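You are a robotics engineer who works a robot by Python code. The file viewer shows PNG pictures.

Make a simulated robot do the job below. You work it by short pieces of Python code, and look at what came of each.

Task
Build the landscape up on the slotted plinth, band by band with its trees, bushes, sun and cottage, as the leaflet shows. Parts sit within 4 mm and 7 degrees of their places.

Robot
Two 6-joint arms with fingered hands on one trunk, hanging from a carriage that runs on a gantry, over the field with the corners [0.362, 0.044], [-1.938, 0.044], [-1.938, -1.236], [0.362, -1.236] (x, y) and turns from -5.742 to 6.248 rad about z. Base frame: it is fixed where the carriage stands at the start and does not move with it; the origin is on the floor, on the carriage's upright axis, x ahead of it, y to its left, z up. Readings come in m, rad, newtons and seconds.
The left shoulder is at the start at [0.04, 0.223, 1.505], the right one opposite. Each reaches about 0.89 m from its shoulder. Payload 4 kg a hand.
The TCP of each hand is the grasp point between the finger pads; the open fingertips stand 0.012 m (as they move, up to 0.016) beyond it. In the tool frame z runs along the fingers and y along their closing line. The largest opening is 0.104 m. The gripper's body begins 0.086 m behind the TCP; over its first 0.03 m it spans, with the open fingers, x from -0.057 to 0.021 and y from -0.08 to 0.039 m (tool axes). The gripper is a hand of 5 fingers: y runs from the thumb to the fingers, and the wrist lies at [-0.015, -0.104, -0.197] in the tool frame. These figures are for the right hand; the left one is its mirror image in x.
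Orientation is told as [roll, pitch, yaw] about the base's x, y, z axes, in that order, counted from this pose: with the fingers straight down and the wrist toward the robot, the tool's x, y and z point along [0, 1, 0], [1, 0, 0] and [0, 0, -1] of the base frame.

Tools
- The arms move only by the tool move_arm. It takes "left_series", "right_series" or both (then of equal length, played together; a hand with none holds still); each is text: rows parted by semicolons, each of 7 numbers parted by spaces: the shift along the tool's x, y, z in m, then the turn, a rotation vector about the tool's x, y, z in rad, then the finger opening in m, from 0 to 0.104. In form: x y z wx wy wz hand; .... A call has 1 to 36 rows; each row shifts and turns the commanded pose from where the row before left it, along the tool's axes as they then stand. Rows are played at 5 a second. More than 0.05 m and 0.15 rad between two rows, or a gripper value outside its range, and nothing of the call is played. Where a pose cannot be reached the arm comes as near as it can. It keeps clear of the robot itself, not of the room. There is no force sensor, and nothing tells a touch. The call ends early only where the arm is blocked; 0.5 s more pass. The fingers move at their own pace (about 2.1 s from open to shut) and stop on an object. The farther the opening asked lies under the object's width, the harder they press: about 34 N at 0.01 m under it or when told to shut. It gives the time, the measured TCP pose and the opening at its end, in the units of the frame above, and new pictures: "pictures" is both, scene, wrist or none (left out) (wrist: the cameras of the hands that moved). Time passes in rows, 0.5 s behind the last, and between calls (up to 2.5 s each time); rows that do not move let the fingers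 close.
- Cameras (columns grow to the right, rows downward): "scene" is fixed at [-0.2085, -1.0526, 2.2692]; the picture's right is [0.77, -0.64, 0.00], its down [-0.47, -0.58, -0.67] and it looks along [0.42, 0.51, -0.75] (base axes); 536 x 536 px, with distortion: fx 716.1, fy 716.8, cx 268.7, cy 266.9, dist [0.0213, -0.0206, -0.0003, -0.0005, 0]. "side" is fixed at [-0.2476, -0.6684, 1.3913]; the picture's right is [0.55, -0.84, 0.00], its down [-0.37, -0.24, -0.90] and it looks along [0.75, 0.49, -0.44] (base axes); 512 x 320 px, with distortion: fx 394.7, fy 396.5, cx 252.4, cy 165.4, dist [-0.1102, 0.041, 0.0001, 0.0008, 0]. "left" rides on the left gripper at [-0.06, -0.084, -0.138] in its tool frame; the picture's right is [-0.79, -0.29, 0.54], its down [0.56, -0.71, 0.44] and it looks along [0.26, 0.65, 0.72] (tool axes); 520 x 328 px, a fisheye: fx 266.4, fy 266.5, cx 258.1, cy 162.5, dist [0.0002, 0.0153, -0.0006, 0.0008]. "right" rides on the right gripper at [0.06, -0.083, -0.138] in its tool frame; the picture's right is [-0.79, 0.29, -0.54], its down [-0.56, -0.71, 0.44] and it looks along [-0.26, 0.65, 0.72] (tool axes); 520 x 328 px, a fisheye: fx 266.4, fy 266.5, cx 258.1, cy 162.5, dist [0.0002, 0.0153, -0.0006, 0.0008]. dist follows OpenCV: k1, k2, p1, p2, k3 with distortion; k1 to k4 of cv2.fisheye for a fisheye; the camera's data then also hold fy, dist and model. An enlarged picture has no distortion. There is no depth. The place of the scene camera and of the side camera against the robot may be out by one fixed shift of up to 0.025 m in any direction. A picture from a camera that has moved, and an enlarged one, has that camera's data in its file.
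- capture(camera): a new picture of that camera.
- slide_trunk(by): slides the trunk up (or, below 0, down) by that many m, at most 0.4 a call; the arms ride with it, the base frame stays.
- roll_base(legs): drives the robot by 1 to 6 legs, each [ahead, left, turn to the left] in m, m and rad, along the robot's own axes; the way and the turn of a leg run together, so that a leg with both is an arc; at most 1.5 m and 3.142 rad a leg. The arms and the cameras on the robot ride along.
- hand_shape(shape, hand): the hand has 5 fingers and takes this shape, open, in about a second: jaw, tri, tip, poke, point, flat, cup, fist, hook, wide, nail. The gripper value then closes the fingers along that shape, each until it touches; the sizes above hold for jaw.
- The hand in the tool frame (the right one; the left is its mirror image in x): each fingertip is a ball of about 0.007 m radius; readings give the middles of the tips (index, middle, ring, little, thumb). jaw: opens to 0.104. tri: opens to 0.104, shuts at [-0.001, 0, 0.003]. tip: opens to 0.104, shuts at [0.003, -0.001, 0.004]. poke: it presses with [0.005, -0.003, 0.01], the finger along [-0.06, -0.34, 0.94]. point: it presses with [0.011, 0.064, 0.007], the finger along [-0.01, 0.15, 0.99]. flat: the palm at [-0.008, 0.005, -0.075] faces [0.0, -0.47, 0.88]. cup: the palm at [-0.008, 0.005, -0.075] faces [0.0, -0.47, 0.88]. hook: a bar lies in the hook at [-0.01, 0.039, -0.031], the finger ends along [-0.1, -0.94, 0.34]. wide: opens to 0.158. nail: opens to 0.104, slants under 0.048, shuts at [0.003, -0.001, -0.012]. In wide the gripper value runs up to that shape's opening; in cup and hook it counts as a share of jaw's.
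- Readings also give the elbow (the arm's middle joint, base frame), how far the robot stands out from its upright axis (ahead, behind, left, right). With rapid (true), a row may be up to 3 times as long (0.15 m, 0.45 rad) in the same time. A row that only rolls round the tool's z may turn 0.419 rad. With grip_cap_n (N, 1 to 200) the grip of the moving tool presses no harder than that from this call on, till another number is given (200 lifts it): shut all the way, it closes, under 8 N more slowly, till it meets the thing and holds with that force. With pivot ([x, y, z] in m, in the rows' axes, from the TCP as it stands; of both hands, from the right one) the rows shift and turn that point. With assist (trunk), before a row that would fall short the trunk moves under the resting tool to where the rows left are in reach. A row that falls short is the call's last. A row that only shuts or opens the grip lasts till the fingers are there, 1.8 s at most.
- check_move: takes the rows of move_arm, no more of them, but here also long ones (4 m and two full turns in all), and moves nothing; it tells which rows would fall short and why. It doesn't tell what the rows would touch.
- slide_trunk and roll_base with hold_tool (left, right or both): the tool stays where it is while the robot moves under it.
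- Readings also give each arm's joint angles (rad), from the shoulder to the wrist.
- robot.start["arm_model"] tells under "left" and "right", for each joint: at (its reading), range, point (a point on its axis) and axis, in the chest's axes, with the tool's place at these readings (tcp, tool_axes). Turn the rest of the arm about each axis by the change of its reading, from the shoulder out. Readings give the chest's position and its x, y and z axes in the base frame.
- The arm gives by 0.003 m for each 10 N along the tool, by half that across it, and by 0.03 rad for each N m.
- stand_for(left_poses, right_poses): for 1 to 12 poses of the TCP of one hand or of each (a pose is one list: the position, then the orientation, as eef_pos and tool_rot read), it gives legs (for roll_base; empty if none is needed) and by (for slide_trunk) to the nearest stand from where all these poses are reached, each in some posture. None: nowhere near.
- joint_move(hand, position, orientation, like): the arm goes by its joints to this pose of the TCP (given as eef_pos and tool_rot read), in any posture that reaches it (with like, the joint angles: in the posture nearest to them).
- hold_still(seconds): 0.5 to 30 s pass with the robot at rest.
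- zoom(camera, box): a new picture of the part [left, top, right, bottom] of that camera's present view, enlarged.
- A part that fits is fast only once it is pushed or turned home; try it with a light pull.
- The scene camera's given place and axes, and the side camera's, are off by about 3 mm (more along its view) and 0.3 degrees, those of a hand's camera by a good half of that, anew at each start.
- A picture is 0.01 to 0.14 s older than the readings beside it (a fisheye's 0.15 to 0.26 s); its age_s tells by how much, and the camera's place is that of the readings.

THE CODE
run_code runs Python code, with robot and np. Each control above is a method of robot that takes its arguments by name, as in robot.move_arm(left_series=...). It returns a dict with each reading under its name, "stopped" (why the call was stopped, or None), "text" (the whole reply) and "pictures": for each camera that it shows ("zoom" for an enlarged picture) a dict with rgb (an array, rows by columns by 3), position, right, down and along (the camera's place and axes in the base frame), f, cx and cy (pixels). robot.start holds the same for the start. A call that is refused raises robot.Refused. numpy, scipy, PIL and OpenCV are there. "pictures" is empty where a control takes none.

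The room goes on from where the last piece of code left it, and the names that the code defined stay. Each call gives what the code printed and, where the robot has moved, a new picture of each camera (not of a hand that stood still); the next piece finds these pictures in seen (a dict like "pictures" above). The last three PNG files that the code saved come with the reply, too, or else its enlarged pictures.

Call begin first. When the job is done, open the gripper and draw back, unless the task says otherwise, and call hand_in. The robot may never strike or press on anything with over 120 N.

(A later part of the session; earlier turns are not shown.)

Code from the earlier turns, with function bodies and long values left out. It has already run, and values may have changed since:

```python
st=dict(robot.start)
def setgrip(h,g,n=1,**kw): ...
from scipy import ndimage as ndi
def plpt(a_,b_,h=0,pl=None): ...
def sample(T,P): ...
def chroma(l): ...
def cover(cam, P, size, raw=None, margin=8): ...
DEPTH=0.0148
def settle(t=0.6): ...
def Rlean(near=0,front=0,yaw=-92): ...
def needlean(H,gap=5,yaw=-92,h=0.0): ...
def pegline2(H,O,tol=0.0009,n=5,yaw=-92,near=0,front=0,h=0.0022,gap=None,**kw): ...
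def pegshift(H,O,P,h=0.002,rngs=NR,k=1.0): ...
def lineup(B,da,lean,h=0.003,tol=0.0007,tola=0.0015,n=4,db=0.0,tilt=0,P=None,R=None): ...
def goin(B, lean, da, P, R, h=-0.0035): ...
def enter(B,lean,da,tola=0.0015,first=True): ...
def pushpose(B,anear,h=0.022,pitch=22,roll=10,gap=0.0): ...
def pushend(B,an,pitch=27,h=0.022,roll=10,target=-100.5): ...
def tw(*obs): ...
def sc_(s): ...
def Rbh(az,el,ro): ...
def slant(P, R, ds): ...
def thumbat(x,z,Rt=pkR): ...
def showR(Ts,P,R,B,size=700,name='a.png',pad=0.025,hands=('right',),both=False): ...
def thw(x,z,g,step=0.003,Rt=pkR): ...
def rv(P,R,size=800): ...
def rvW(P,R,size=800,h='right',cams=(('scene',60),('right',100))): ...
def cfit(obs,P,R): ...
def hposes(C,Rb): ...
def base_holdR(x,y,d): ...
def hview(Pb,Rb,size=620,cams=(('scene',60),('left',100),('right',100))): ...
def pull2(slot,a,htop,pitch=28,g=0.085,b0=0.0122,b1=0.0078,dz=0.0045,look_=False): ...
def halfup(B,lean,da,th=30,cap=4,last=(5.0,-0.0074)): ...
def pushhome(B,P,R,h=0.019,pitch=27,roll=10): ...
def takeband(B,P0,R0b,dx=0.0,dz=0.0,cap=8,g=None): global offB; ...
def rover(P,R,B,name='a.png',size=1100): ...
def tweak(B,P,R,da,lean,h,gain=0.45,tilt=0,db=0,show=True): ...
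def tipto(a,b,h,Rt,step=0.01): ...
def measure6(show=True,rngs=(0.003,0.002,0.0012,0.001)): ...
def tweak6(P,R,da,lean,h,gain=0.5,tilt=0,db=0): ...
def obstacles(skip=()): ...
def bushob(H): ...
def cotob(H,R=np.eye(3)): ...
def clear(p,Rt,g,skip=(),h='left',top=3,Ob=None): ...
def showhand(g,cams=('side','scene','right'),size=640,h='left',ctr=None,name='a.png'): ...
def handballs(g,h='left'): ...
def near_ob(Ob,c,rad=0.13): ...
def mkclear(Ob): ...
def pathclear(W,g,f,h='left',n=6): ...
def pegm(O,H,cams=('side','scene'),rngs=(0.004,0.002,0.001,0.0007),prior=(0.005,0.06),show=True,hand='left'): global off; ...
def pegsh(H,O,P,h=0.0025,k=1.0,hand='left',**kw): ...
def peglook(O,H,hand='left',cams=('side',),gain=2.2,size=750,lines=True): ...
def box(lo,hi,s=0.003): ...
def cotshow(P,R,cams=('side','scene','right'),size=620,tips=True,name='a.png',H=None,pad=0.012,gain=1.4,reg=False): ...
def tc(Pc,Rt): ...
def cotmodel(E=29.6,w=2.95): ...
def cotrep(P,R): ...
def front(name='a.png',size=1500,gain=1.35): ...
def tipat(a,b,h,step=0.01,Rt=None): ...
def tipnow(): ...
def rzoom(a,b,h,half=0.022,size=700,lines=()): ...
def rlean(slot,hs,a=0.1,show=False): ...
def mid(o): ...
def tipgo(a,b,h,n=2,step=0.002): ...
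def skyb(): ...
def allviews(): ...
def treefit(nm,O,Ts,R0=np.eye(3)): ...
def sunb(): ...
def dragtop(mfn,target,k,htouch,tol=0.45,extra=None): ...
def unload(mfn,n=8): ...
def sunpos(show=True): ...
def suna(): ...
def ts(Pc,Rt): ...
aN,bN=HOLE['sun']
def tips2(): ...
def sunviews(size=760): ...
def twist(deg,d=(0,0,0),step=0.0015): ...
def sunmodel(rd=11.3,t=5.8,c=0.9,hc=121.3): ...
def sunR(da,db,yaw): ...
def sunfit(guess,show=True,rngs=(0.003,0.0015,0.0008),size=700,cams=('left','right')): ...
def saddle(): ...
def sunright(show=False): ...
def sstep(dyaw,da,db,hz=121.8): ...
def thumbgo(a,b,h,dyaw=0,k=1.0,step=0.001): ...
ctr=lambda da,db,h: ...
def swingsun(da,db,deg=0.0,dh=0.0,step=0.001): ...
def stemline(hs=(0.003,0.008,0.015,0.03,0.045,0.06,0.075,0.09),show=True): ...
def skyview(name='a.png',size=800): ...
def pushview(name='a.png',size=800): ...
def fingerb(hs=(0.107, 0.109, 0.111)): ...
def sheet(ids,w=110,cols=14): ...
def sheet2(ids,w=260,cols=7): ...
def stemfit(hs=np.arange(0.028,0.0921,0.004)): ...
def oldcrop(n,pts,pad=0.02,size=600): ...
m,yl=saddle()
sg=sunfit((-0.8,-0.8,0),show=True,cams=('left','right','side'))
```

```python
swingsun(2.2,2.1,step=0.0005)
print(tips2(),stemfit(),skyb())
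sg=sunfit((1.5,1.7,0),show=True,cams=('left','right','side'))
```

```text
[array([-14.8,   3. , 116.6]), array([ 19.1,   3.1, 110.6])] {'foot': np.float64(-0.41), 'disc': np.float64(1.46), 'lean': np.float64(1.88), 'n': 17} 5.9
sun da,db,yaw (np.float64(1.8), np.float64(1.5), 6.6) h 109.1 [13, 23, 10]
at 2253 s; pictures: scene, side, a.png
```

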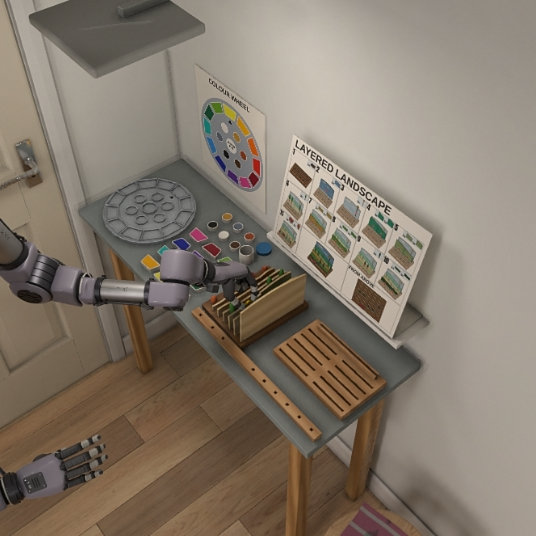

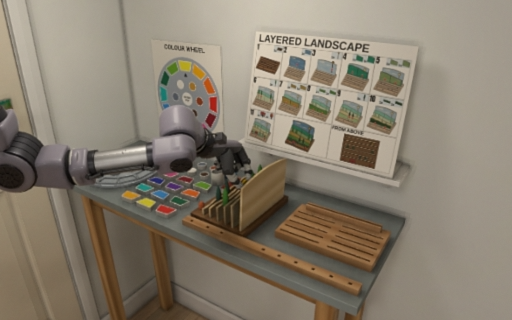

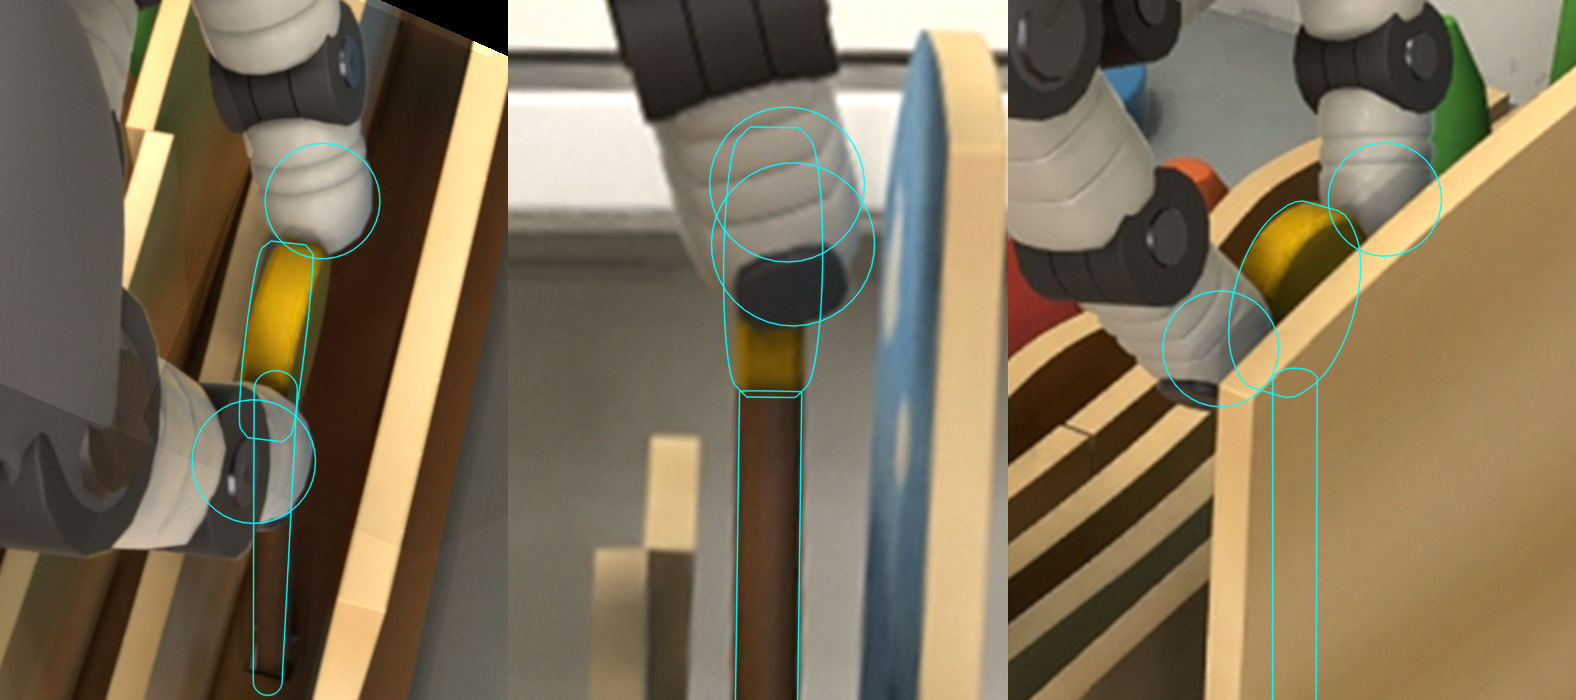

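```python
settle(1.0)
for g in (0.0222,0.0255,0.0288,0.0321,0.038):
    r=setgrip('left',g); settle(2.0); f=stemfit(); print(g,tips2(),st['left_opening'],f,skyb())
    if abs(f['lean']-1.9)>2.5: break
sg=sunfit((1.8,f['disc'],0),show=False,cams=('left','right','side'))
pushview(size=700)
```

```text
0.0222 [array([-14.7,   2.5, 116.7]), array([ 21.6,   3.2, 110.9])] 0.0228 {'foot': np.float64(-0.43), 'disc': np.float64(1.46), 'lean': np.float64(1.89), 'n': 17} 5.8
0.0255 [array([-16.7,   3. , 116.5]), array([ 21.4,   2.7, 110.2])] 0.0254 {'foot': np.float64(-0.39), 'disc': np.float64(-0.16), 'lean': np.float64(0.23), 'n': 17} 5.8
0.0288 [array([-19. ,   2.9, 116.2]), array([ 24.4,   2.9, 110. ])] 0.029 {'foot': np.float64(0.0), 'disc': np.float64(-7.79), 'lean': np.float64(-7.79), 'n': 17} 5.9
sun da,db,yaw (np.float64(5.0), np.float64(-7.8), 2.0) h 108.9 [2, 35, 12]
at 2262 s; pictures: scene, left, side, a.png
```

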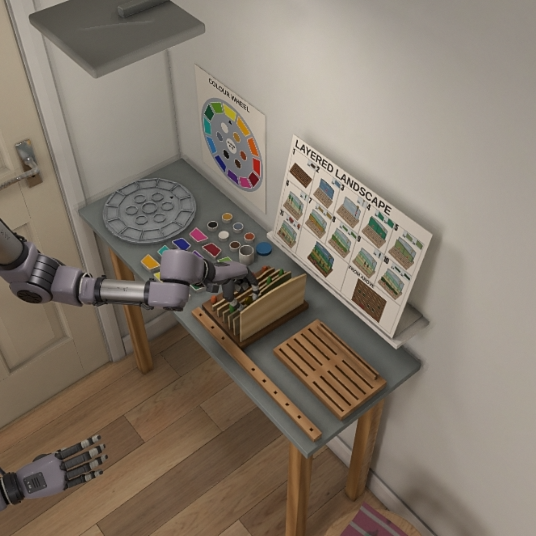

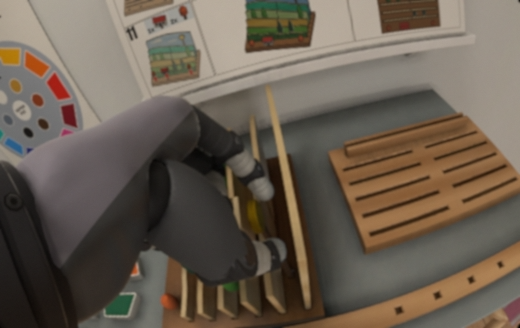

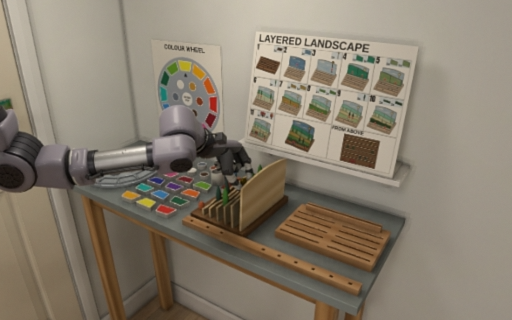

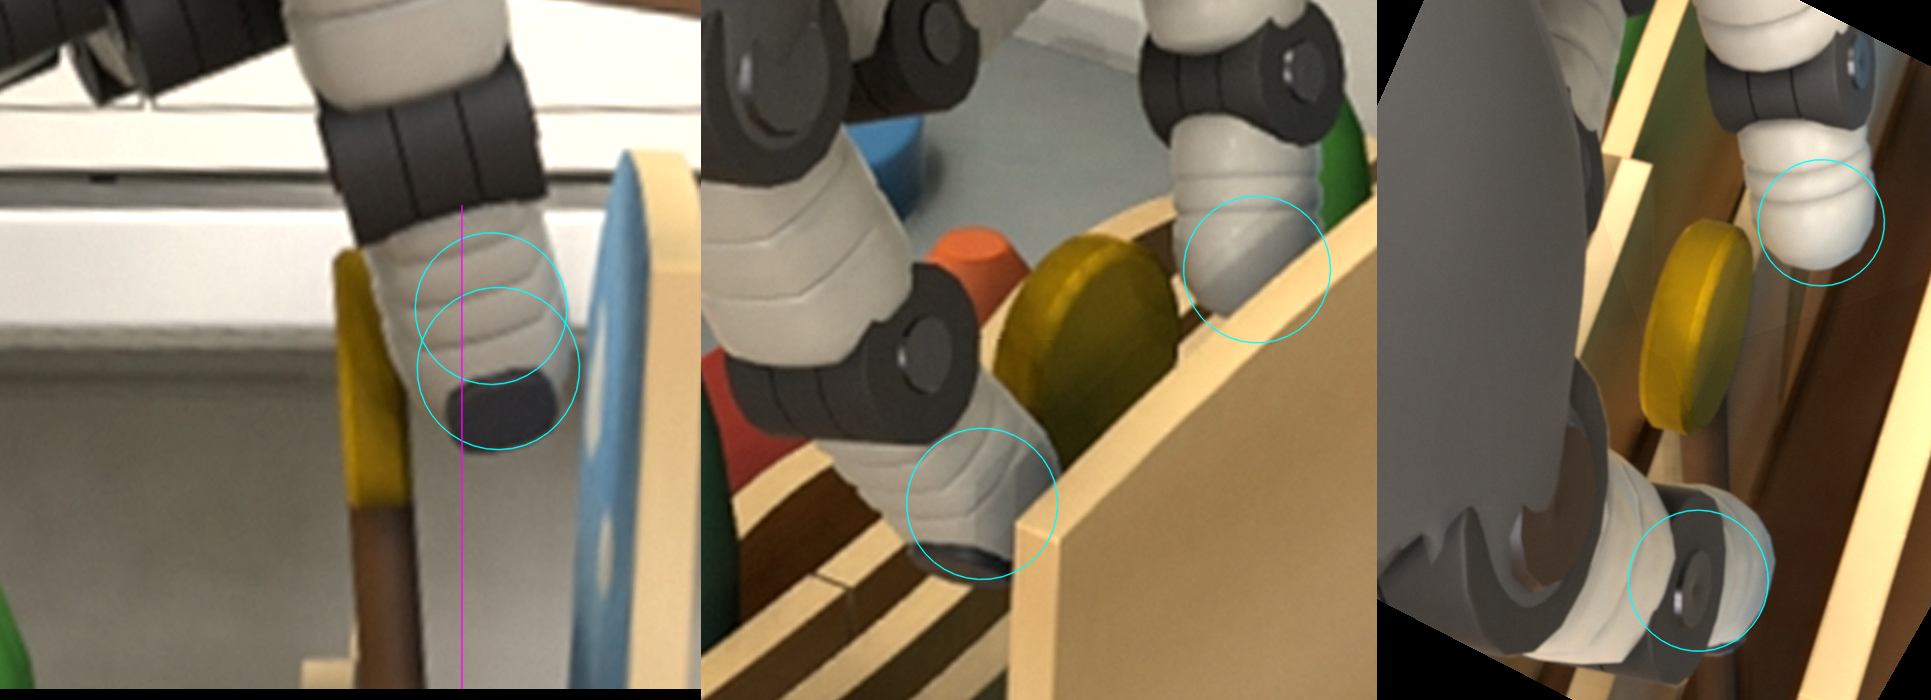

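```python
print(DEPTH)
r=setgrip('left',0.038); settle(0.5)
sg=sunfit((-5,-7.7,0),show=False,cams=('left','right','side'))
m,yl=saddle();print(tips2(),m,yl,skyb(),stemfit())
twist(0,(0,-2.0,0),step=0.001)
swingsun(-7.2,0,step=0.001)
twist(0,(0,-7.6,0),step=0.0015)
print(tips2(),saddle(),sunright(),skyb())
pushview(size=700)
```

```text
0.0148
sun da,db,yaw (np.float64(-5.4), np.float64(-7.3), 2.0) h 108.5 [19, 42, 25]
[array([-23.2,   1.5, 117.2]), array([ 29. ,   5.2, 109.6])] [  2.9   3.4 113.4] 4.1 6.0 {'foot': np.float64(0.0), 'disc': np.float64(-7.78), 'lean': np.float64(-7.78), 'n': 17}
[array([-28.9,  -8.5, 113.5]), array([ 23.6,  -4.8, 108.8])] (array([ -2.6,  -6.6, 111.2]), 4.0) [(-6.7, 5.9), (nan, nan)] 6.0
at 2269 s; pictures: scene, left, side, a.png
```

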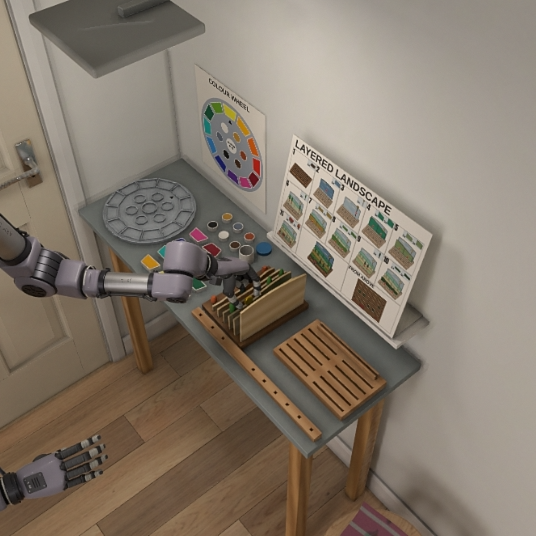

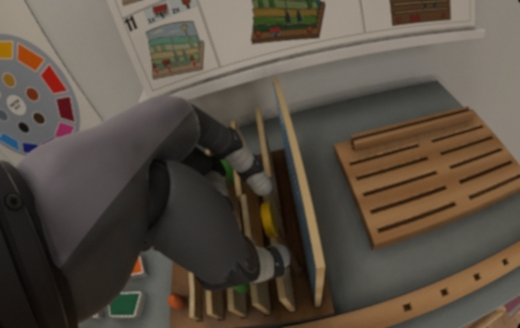

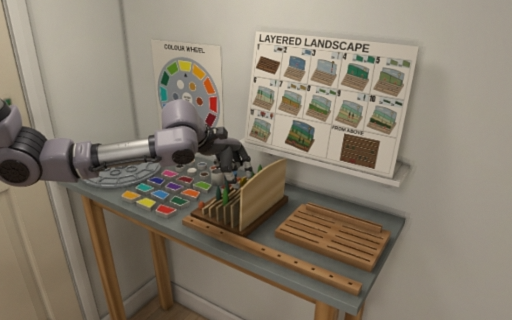

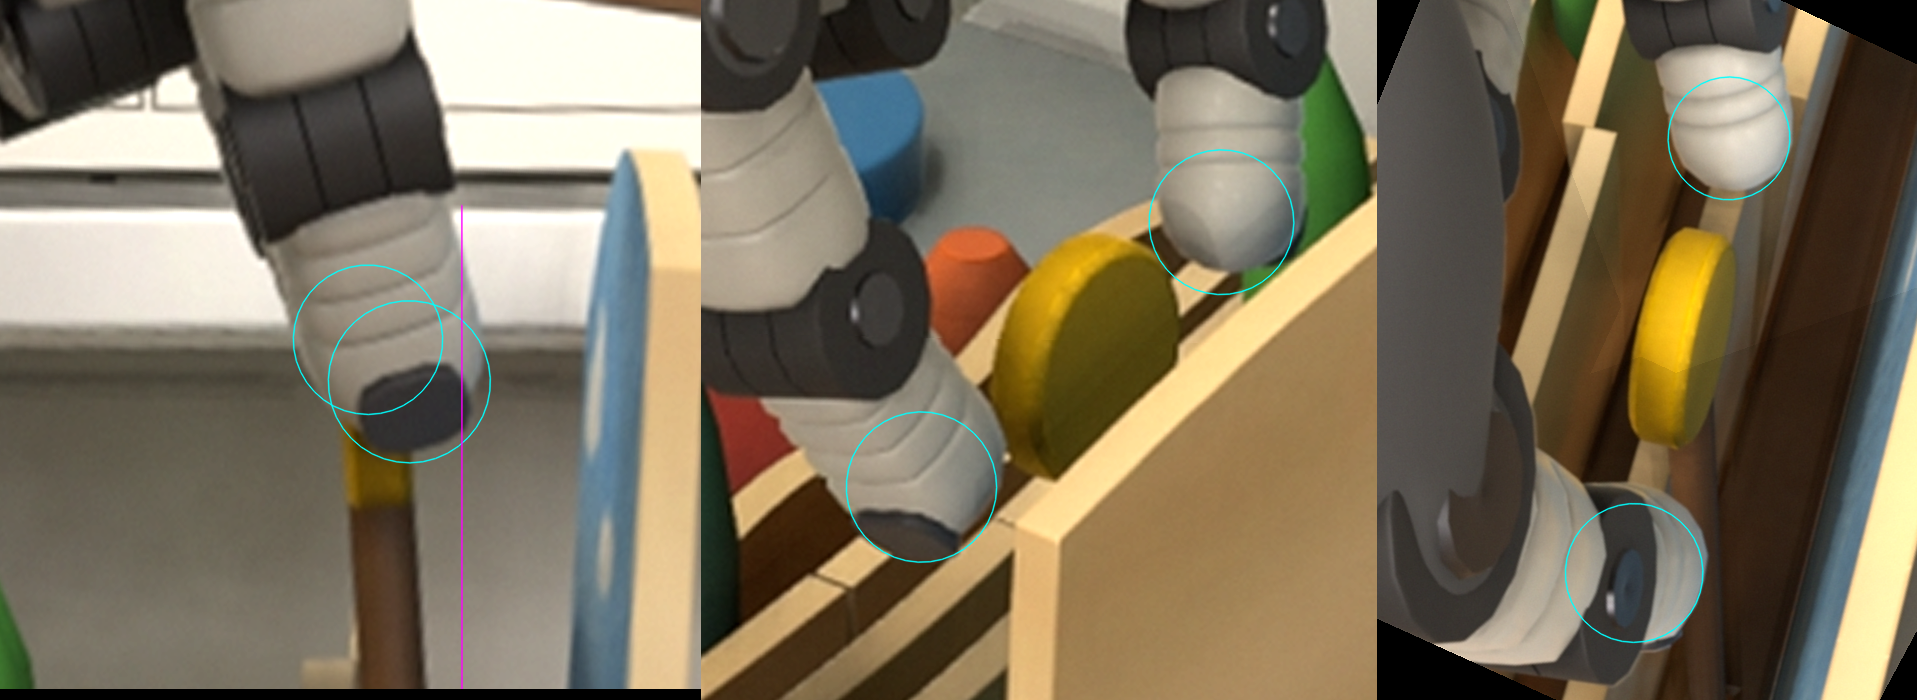

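```python
twist(-0.7,(-1.8,-1.2,0.5),step=0.0007)
r=setgrip('left',0.027); settle(0.5)
print(tips2(),saddle(),sunright(),skyb())
pushview(size=700)
```

```text
[array([-27.3,  -8.7, 116.4]), array([ 15.4,  -7. , 112.2])] (array([ -6. ,  -7.8, 114.3]), 2.3) [(-6.7, 6.0), (nan, nan)] 6.0
at 2272 s; pictures: scene, left, side, a.png
```

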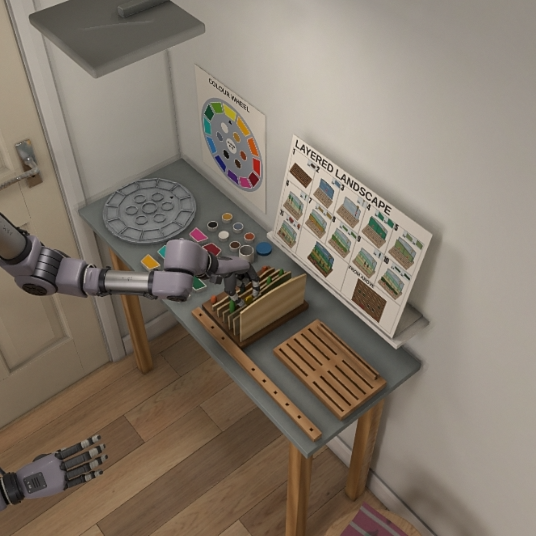

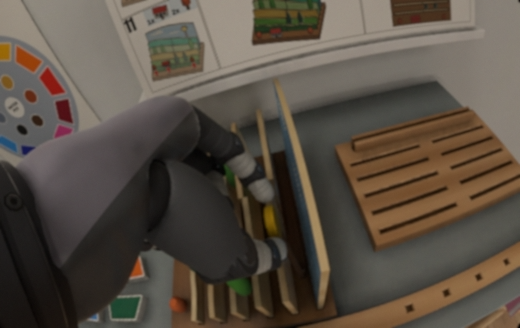

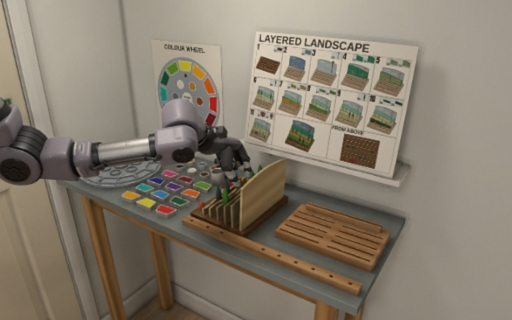

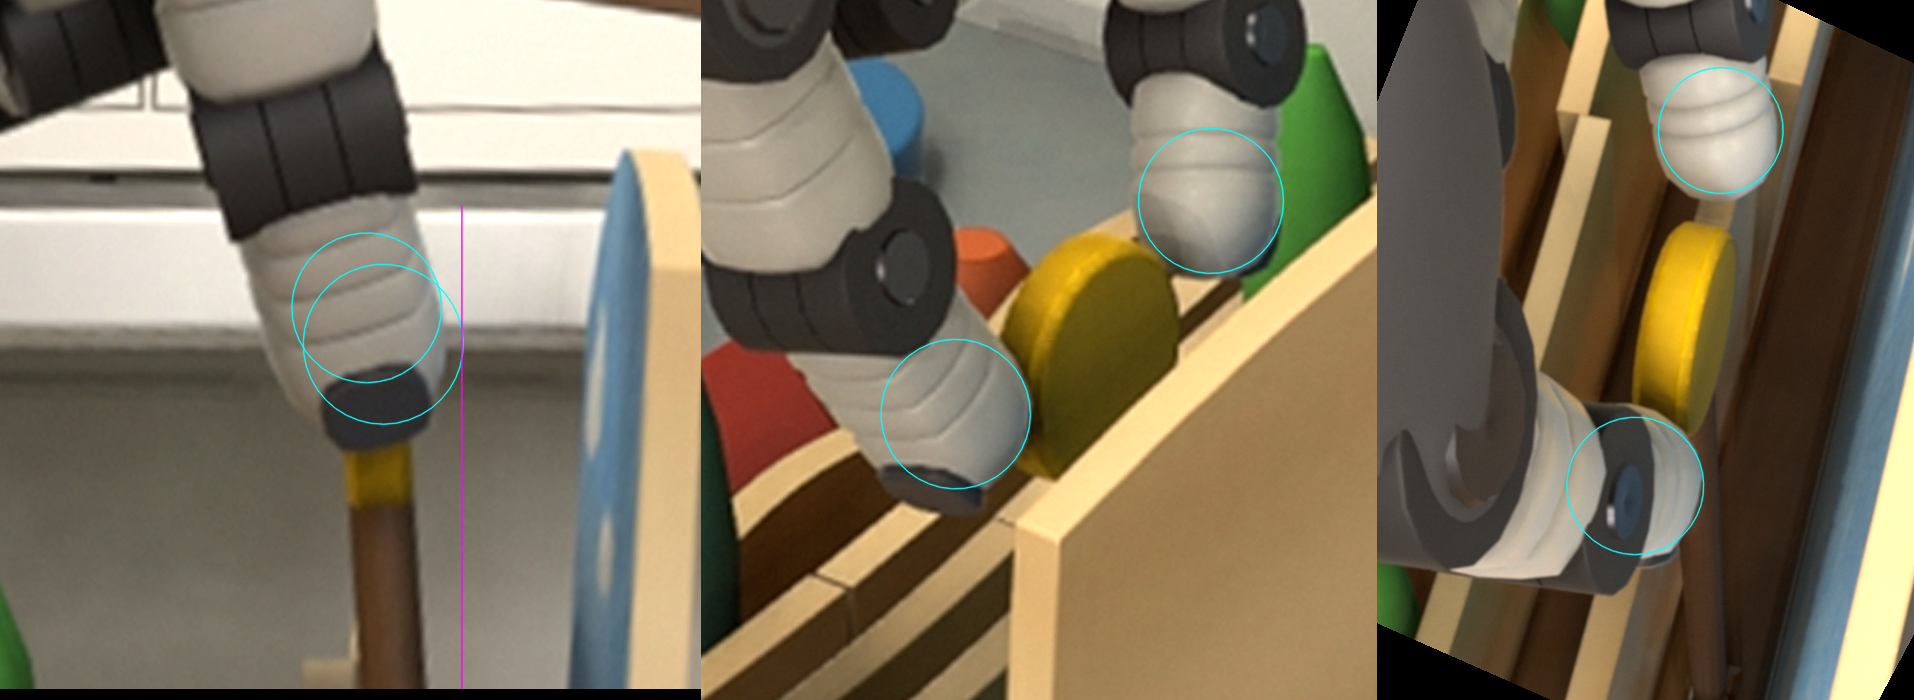

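```python
twist(0,(0.3,0.8,0),step=0.0005)
r=setgrip('left',0.0,grip_cap_n=1.5); settle(0.8)
print(tips2(),st['left_opening'],stemfit())
swingsun(5.0,7.3,step=0.0008)
print(tips2(),stemfit())
sg=sunfit((-0.3,-0.5,0),show=False,cams=('left','right','side'))
pushview(size=700)
```

```text
[array([-21.3,  -6.5, 116.3]), array([ 12.9,  -6.5, 112.7])] 0.0199 {'foot': np.float64(-0.02), 'disc': np.float64(-7.87), 'lean': np.float64(-7.85), 'n': 17}
[array([-16.5,   0.6, 116. ]), array([ 17.5,   0.3, 110.9])] {'foot': np.float64(-0.17), 'disc': np.float64(-0.34), 'lean': np.float64(-0.17), 'n': 17}
sun da,db,yaw (np.float64(-0.5), np.float64(-0.2), -1.5) h 109.1 [11, 26, 10]
at 2278 s; pictures: scene, left, side, a.png
```

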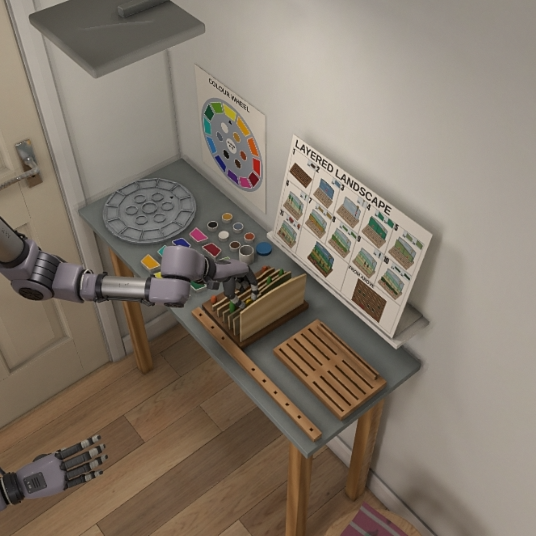

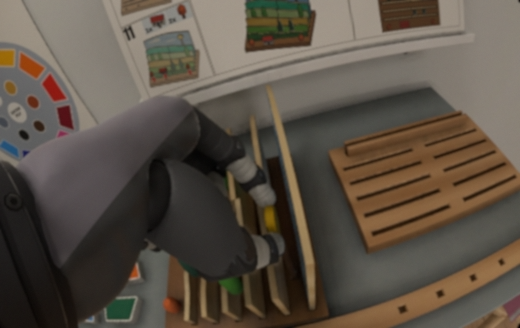

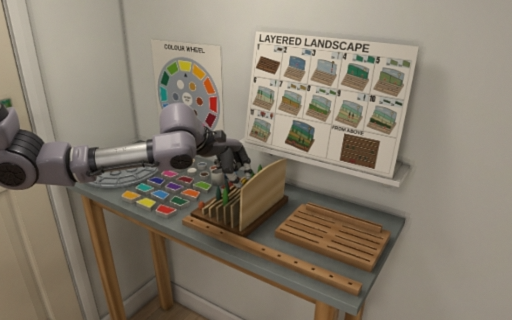

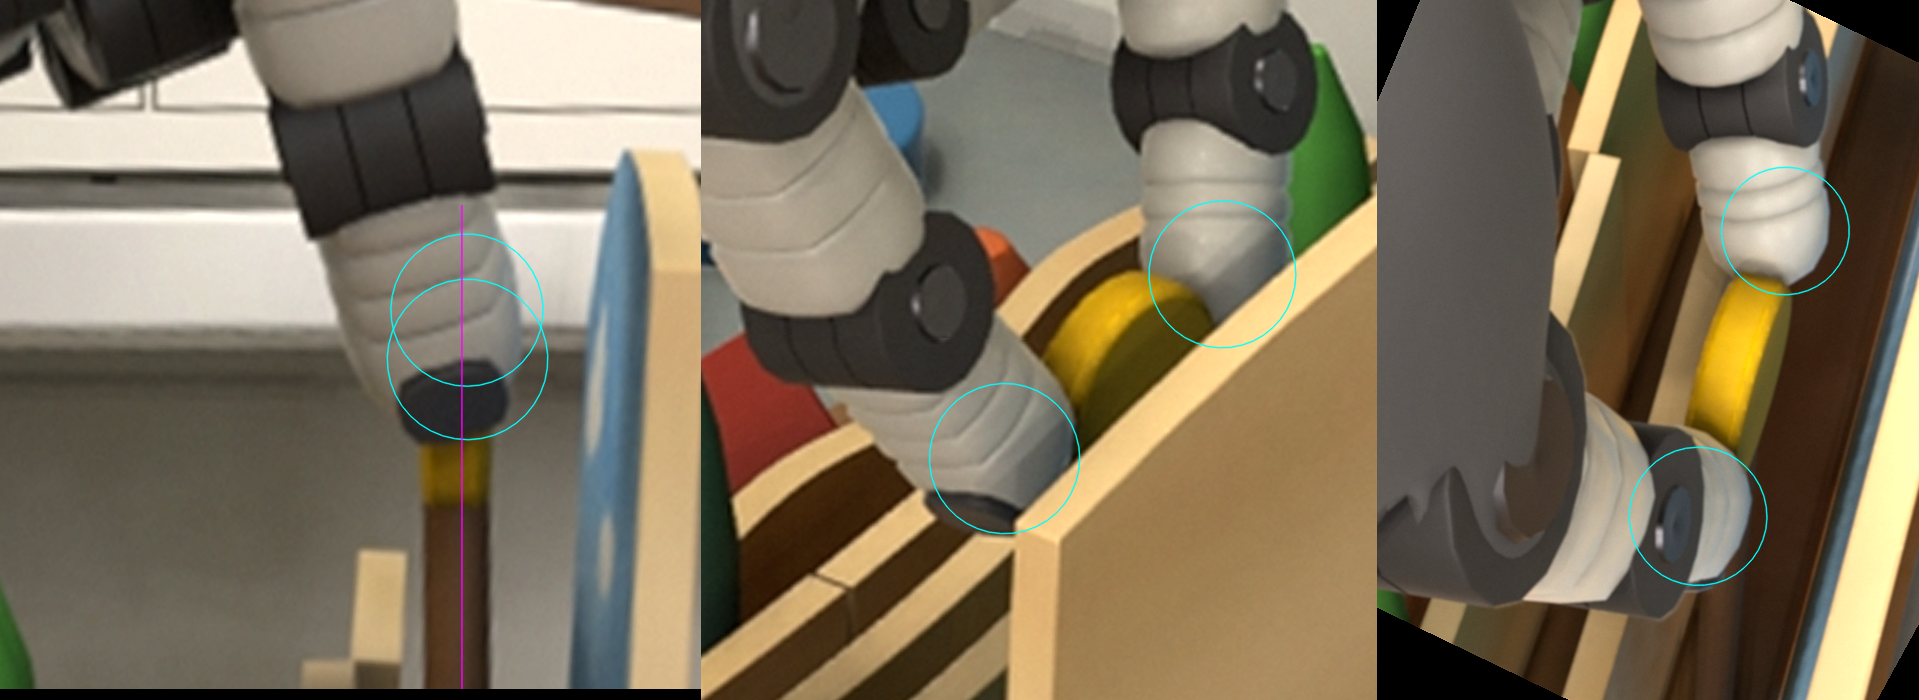

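```python
swingsun(4.0,4.0,step=0.0008); print(tips2(),stemfit(),skyb())
swingsun(3.8,3.2,step=0.0006); print(tips2(),stemfit(),skyb())
sg=sunfit((7.3,6.5,0),show=False,cams=('left','right','side'))
pushview(size=700)
```

```text
[array([-13.3,   2.7, 116.2]), array([ 20.5,   2.5, 110. ])] {'foot': np.float64(-0.59), 'disc': np.float64(2.53), 'lean': np.float64(3.12), 'n': 17} 5.9
[array([ -8.8,   7. , 119.1]), array([ 24.8,   6.7, 112. ])] {'foot': np.float64(-0.89), 'disc': np.float64(6.65), 'lean': np.float64(7.54), 'n': 14} 5.8
sun da,db,yaw (np.float64(5.2), np.float64(6.6), -4.2) h 108.9 [9, 26, 9]
at 2285 s; pictures: scene, left, side, a.png
```

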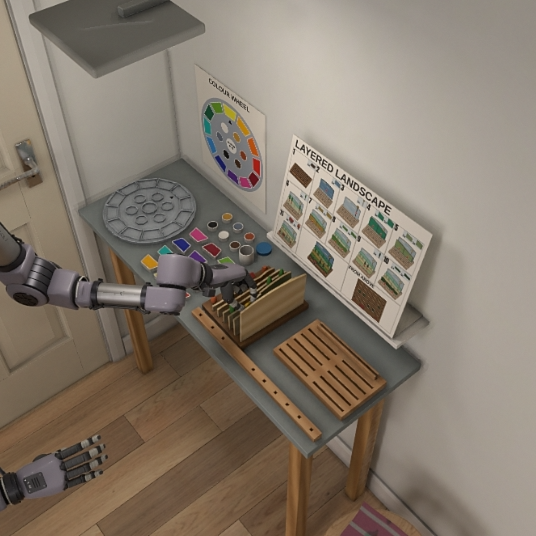

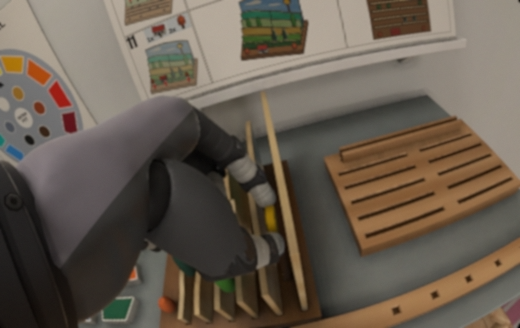

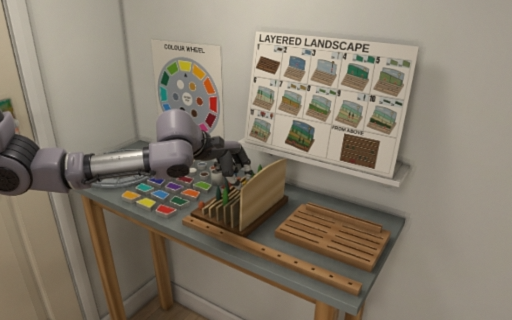

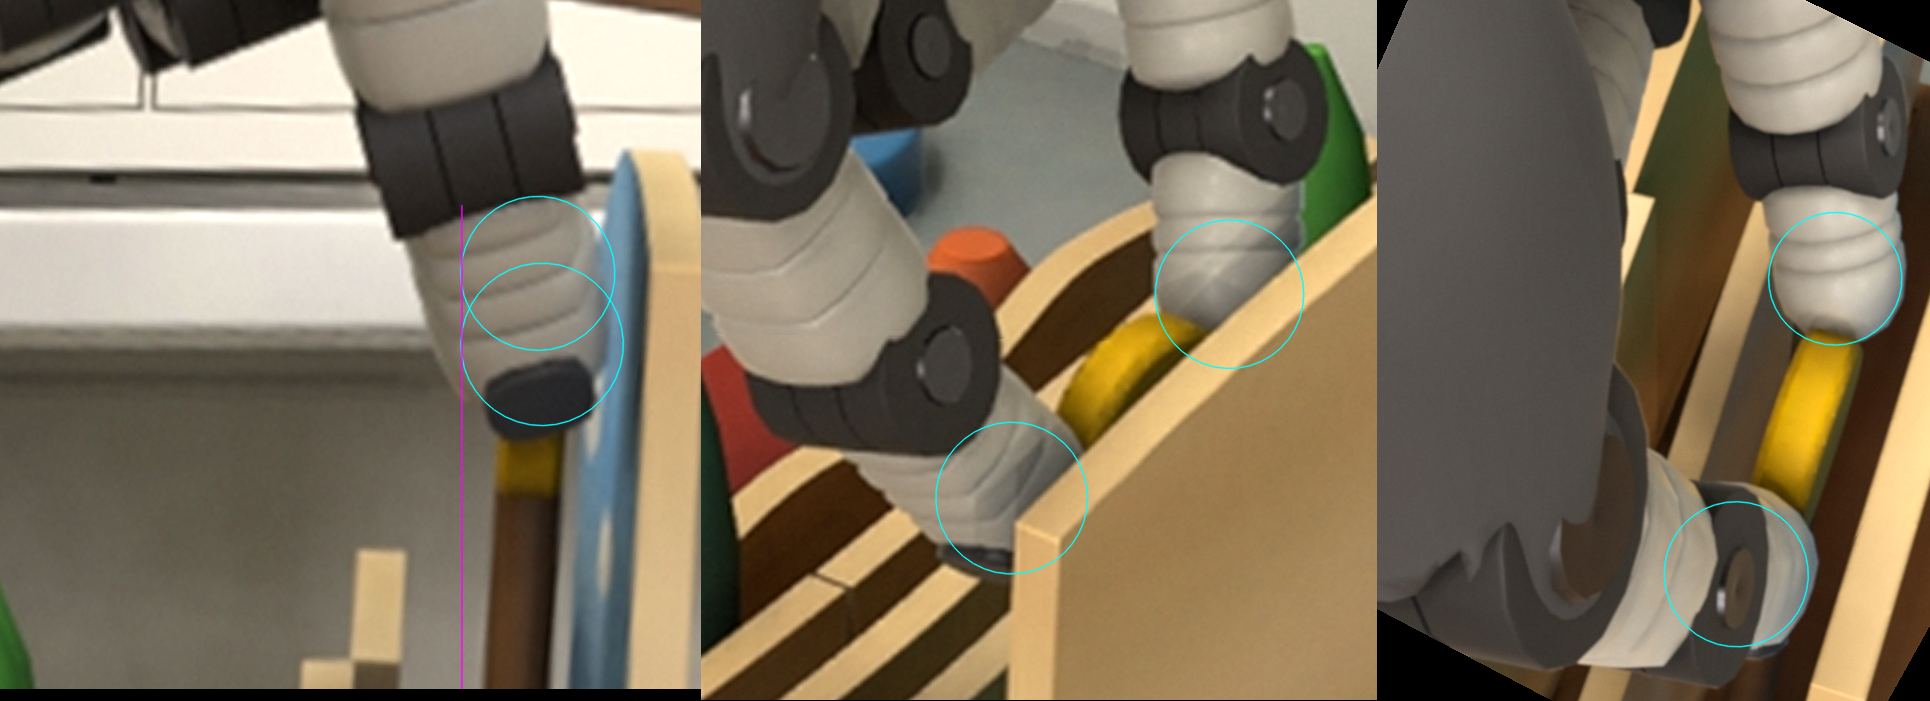

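```python
def junction(b):
    G=np.array([plpt(aN,bN+b/1000+d,h_) for d in(-0.006,0.006) for h_ in(0.088,0.106)]);T=cover('right',G,55);hs=np.arange(0.093,0.1025,0.00005)
    X=np.array([[plpt(aN,bN+b/1000+d,h_) for h_ in hs] for d in(-0.001,-0.0005,0,0.0005,0.001)]);ch=chroma(np.nanmean(sample(T,X),0));g=ndi.gaussian_filter1d(ch[:,1],6,order=1)
    return round(hs[np.argmax(g)]*1000,2)
print(junction(6.0))
twist(0,(0,0,-1.6),step=0.0004); f=stemfit(); print(tips2(),f,skyb(),junction(f['disc']*0.9))
sg=sunfit((7.3,6.5,0),show=False,cams=('left','right','side'))
pushview(size=700)
```

```text
98.85
[array([ -9.6,   8.8, 116.7]), array([ 24. ,   8.5, 109.5])] {'foot': np.float64(-0.87), 'disc': np.float64(6.67), 'lean': np.float64(7.54), 'n': 14} 5.8 97.6
sun da,db,yaw (np.float64(6.6), np.float64(6.6), 3.2) h 108.8 [17, 24, 9]
at 2286 s; pictures: scene, side, a.png
```

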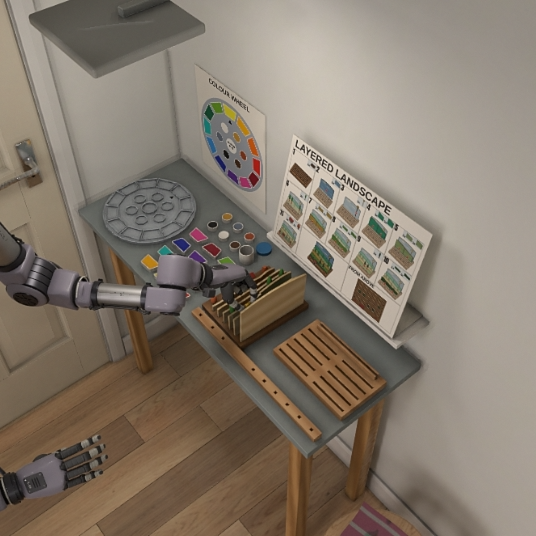

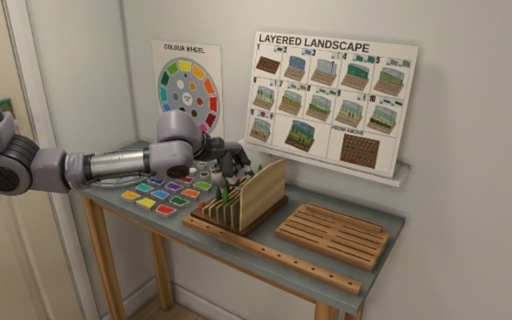

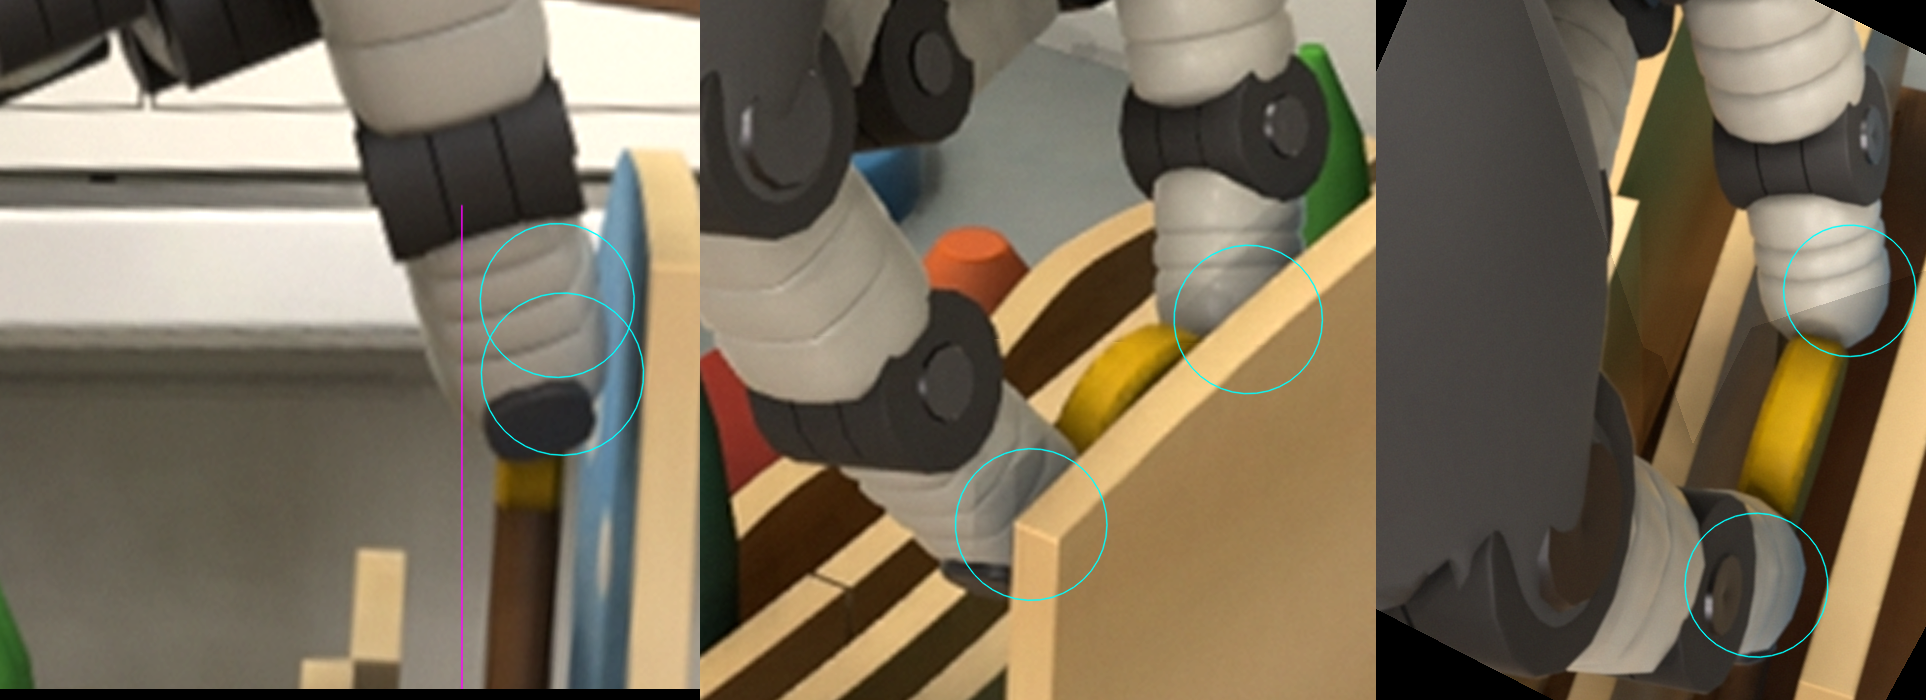

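```python
swingsun(-4.0,-4.0,dh=0.1,step=0.0008); f=stemfit(); print(tips2(),f,junction(f['disc']*0.9))
swingsun(-4.0,-3.7,dh=0.1,step=0.0006); f=stemfit(); print(tips2(),f,junction(f['disc']*0.9),skyb())
sg=sunfit((-1.3,f['disc'],0),show=False,cams=('left','right','side'))
pushview(size=700)
```

```text
[array([-11.8,   3.8, 117.3]), array([ 21.9,   3.6, 111. ])] {'foot': np.float64(-0.99), 'disc': np.float64(2.69), 'lean': np.float64(3.68), 'n': 17} 97.95
[array([-15.8,  -0.3, 116.7]), array([ 18.1,  -0.5, 111.5])] {'foot': np.float64(-0.79), 'disc': np.float64(-1.29), 'lean': np.float64(-0.51), 'n': 17} 98.1 6.0
sun da,db,yaw (np.float64(0.4), np.float64(-1.4), 7.7) h 109.3 [12, 23, 8]
at 2292 s; pictures: scene, left, side, a.png
```

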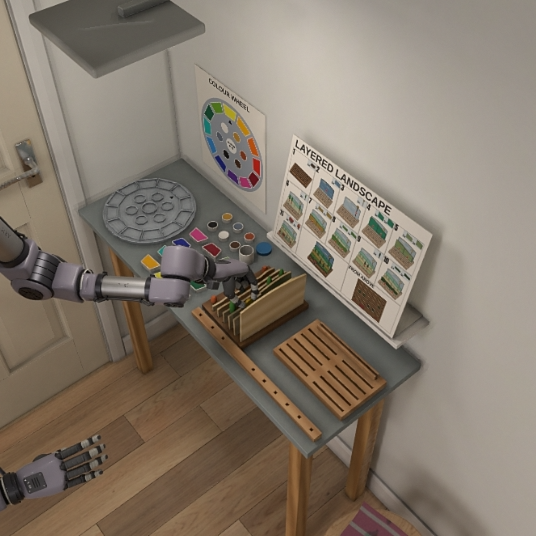

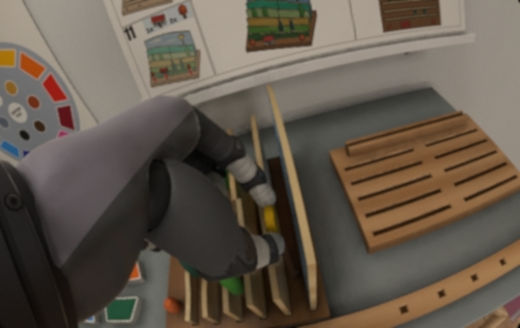

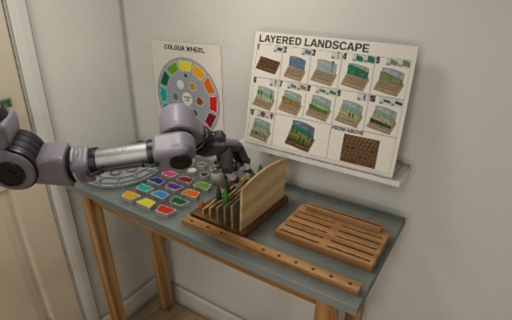

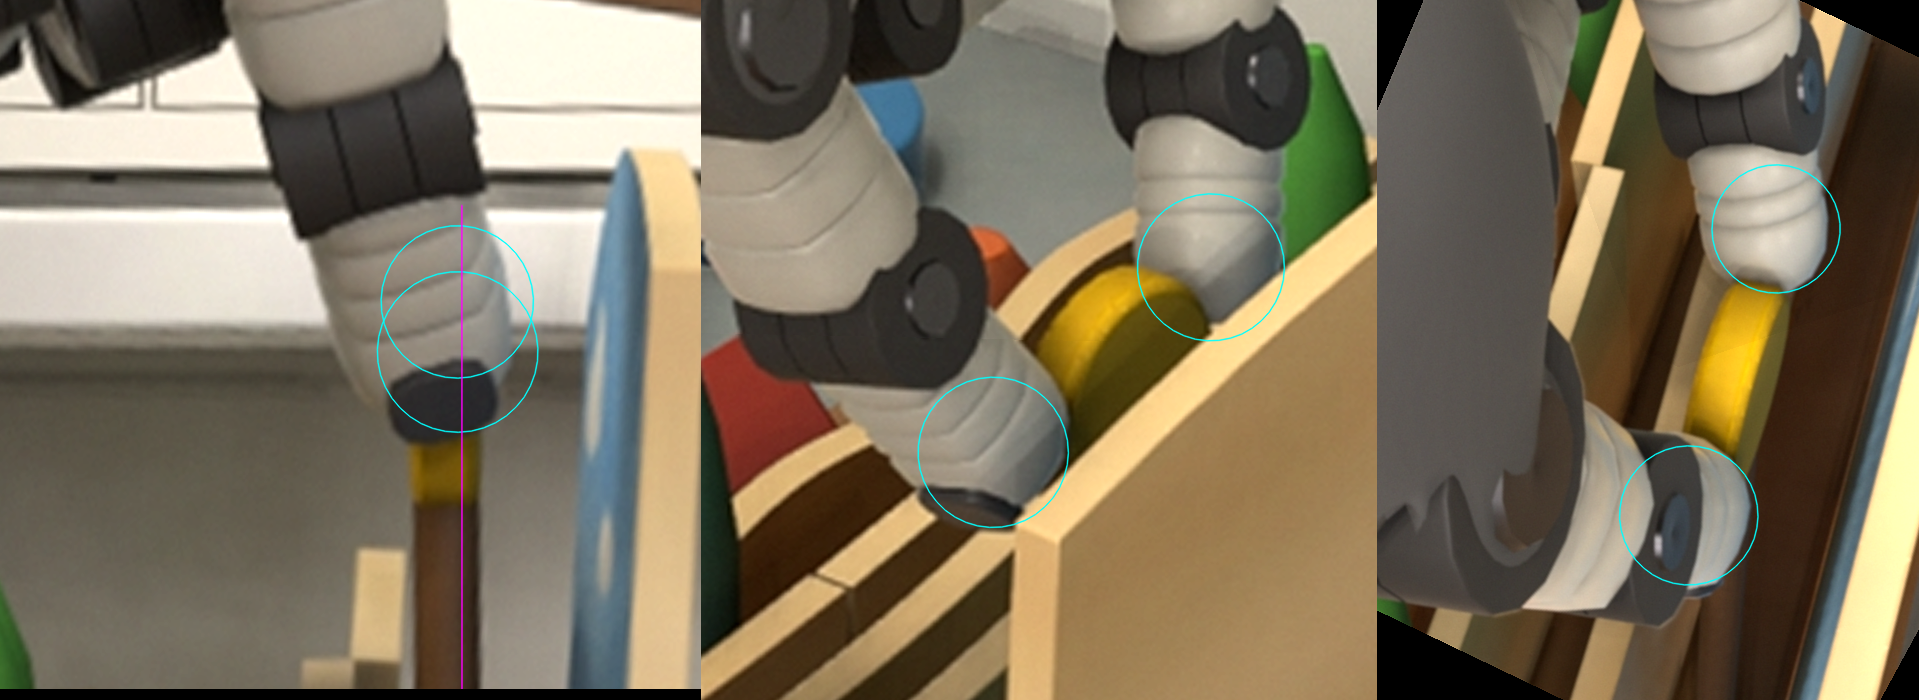

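```python
twist(0,(-1.2,-0.4,-0.6),step=0.0004); f=stemfit(); print(tips2(),f,junction(f['disc']*0.9))
sg=sunfit((-1.8,f['disc'],0),show=False,cams=('right','side'))
pushview(size=700)
```

```text
[array([-17.5,  -2.2, 116.1]), array([ 16.5,  -2.5, 110.9])] {'foot': np.float64(-0.79), 'disc': np.float64(-1.54), 'lean': np.float64(-0.75), 'n': 17} 98.1
sun da,db,yaw (np.float64(-2.5), np.float64(-1.7), -2.2) h 109.1 [26, 12]
at 2293 s; pictures: scene, side, a.png
```

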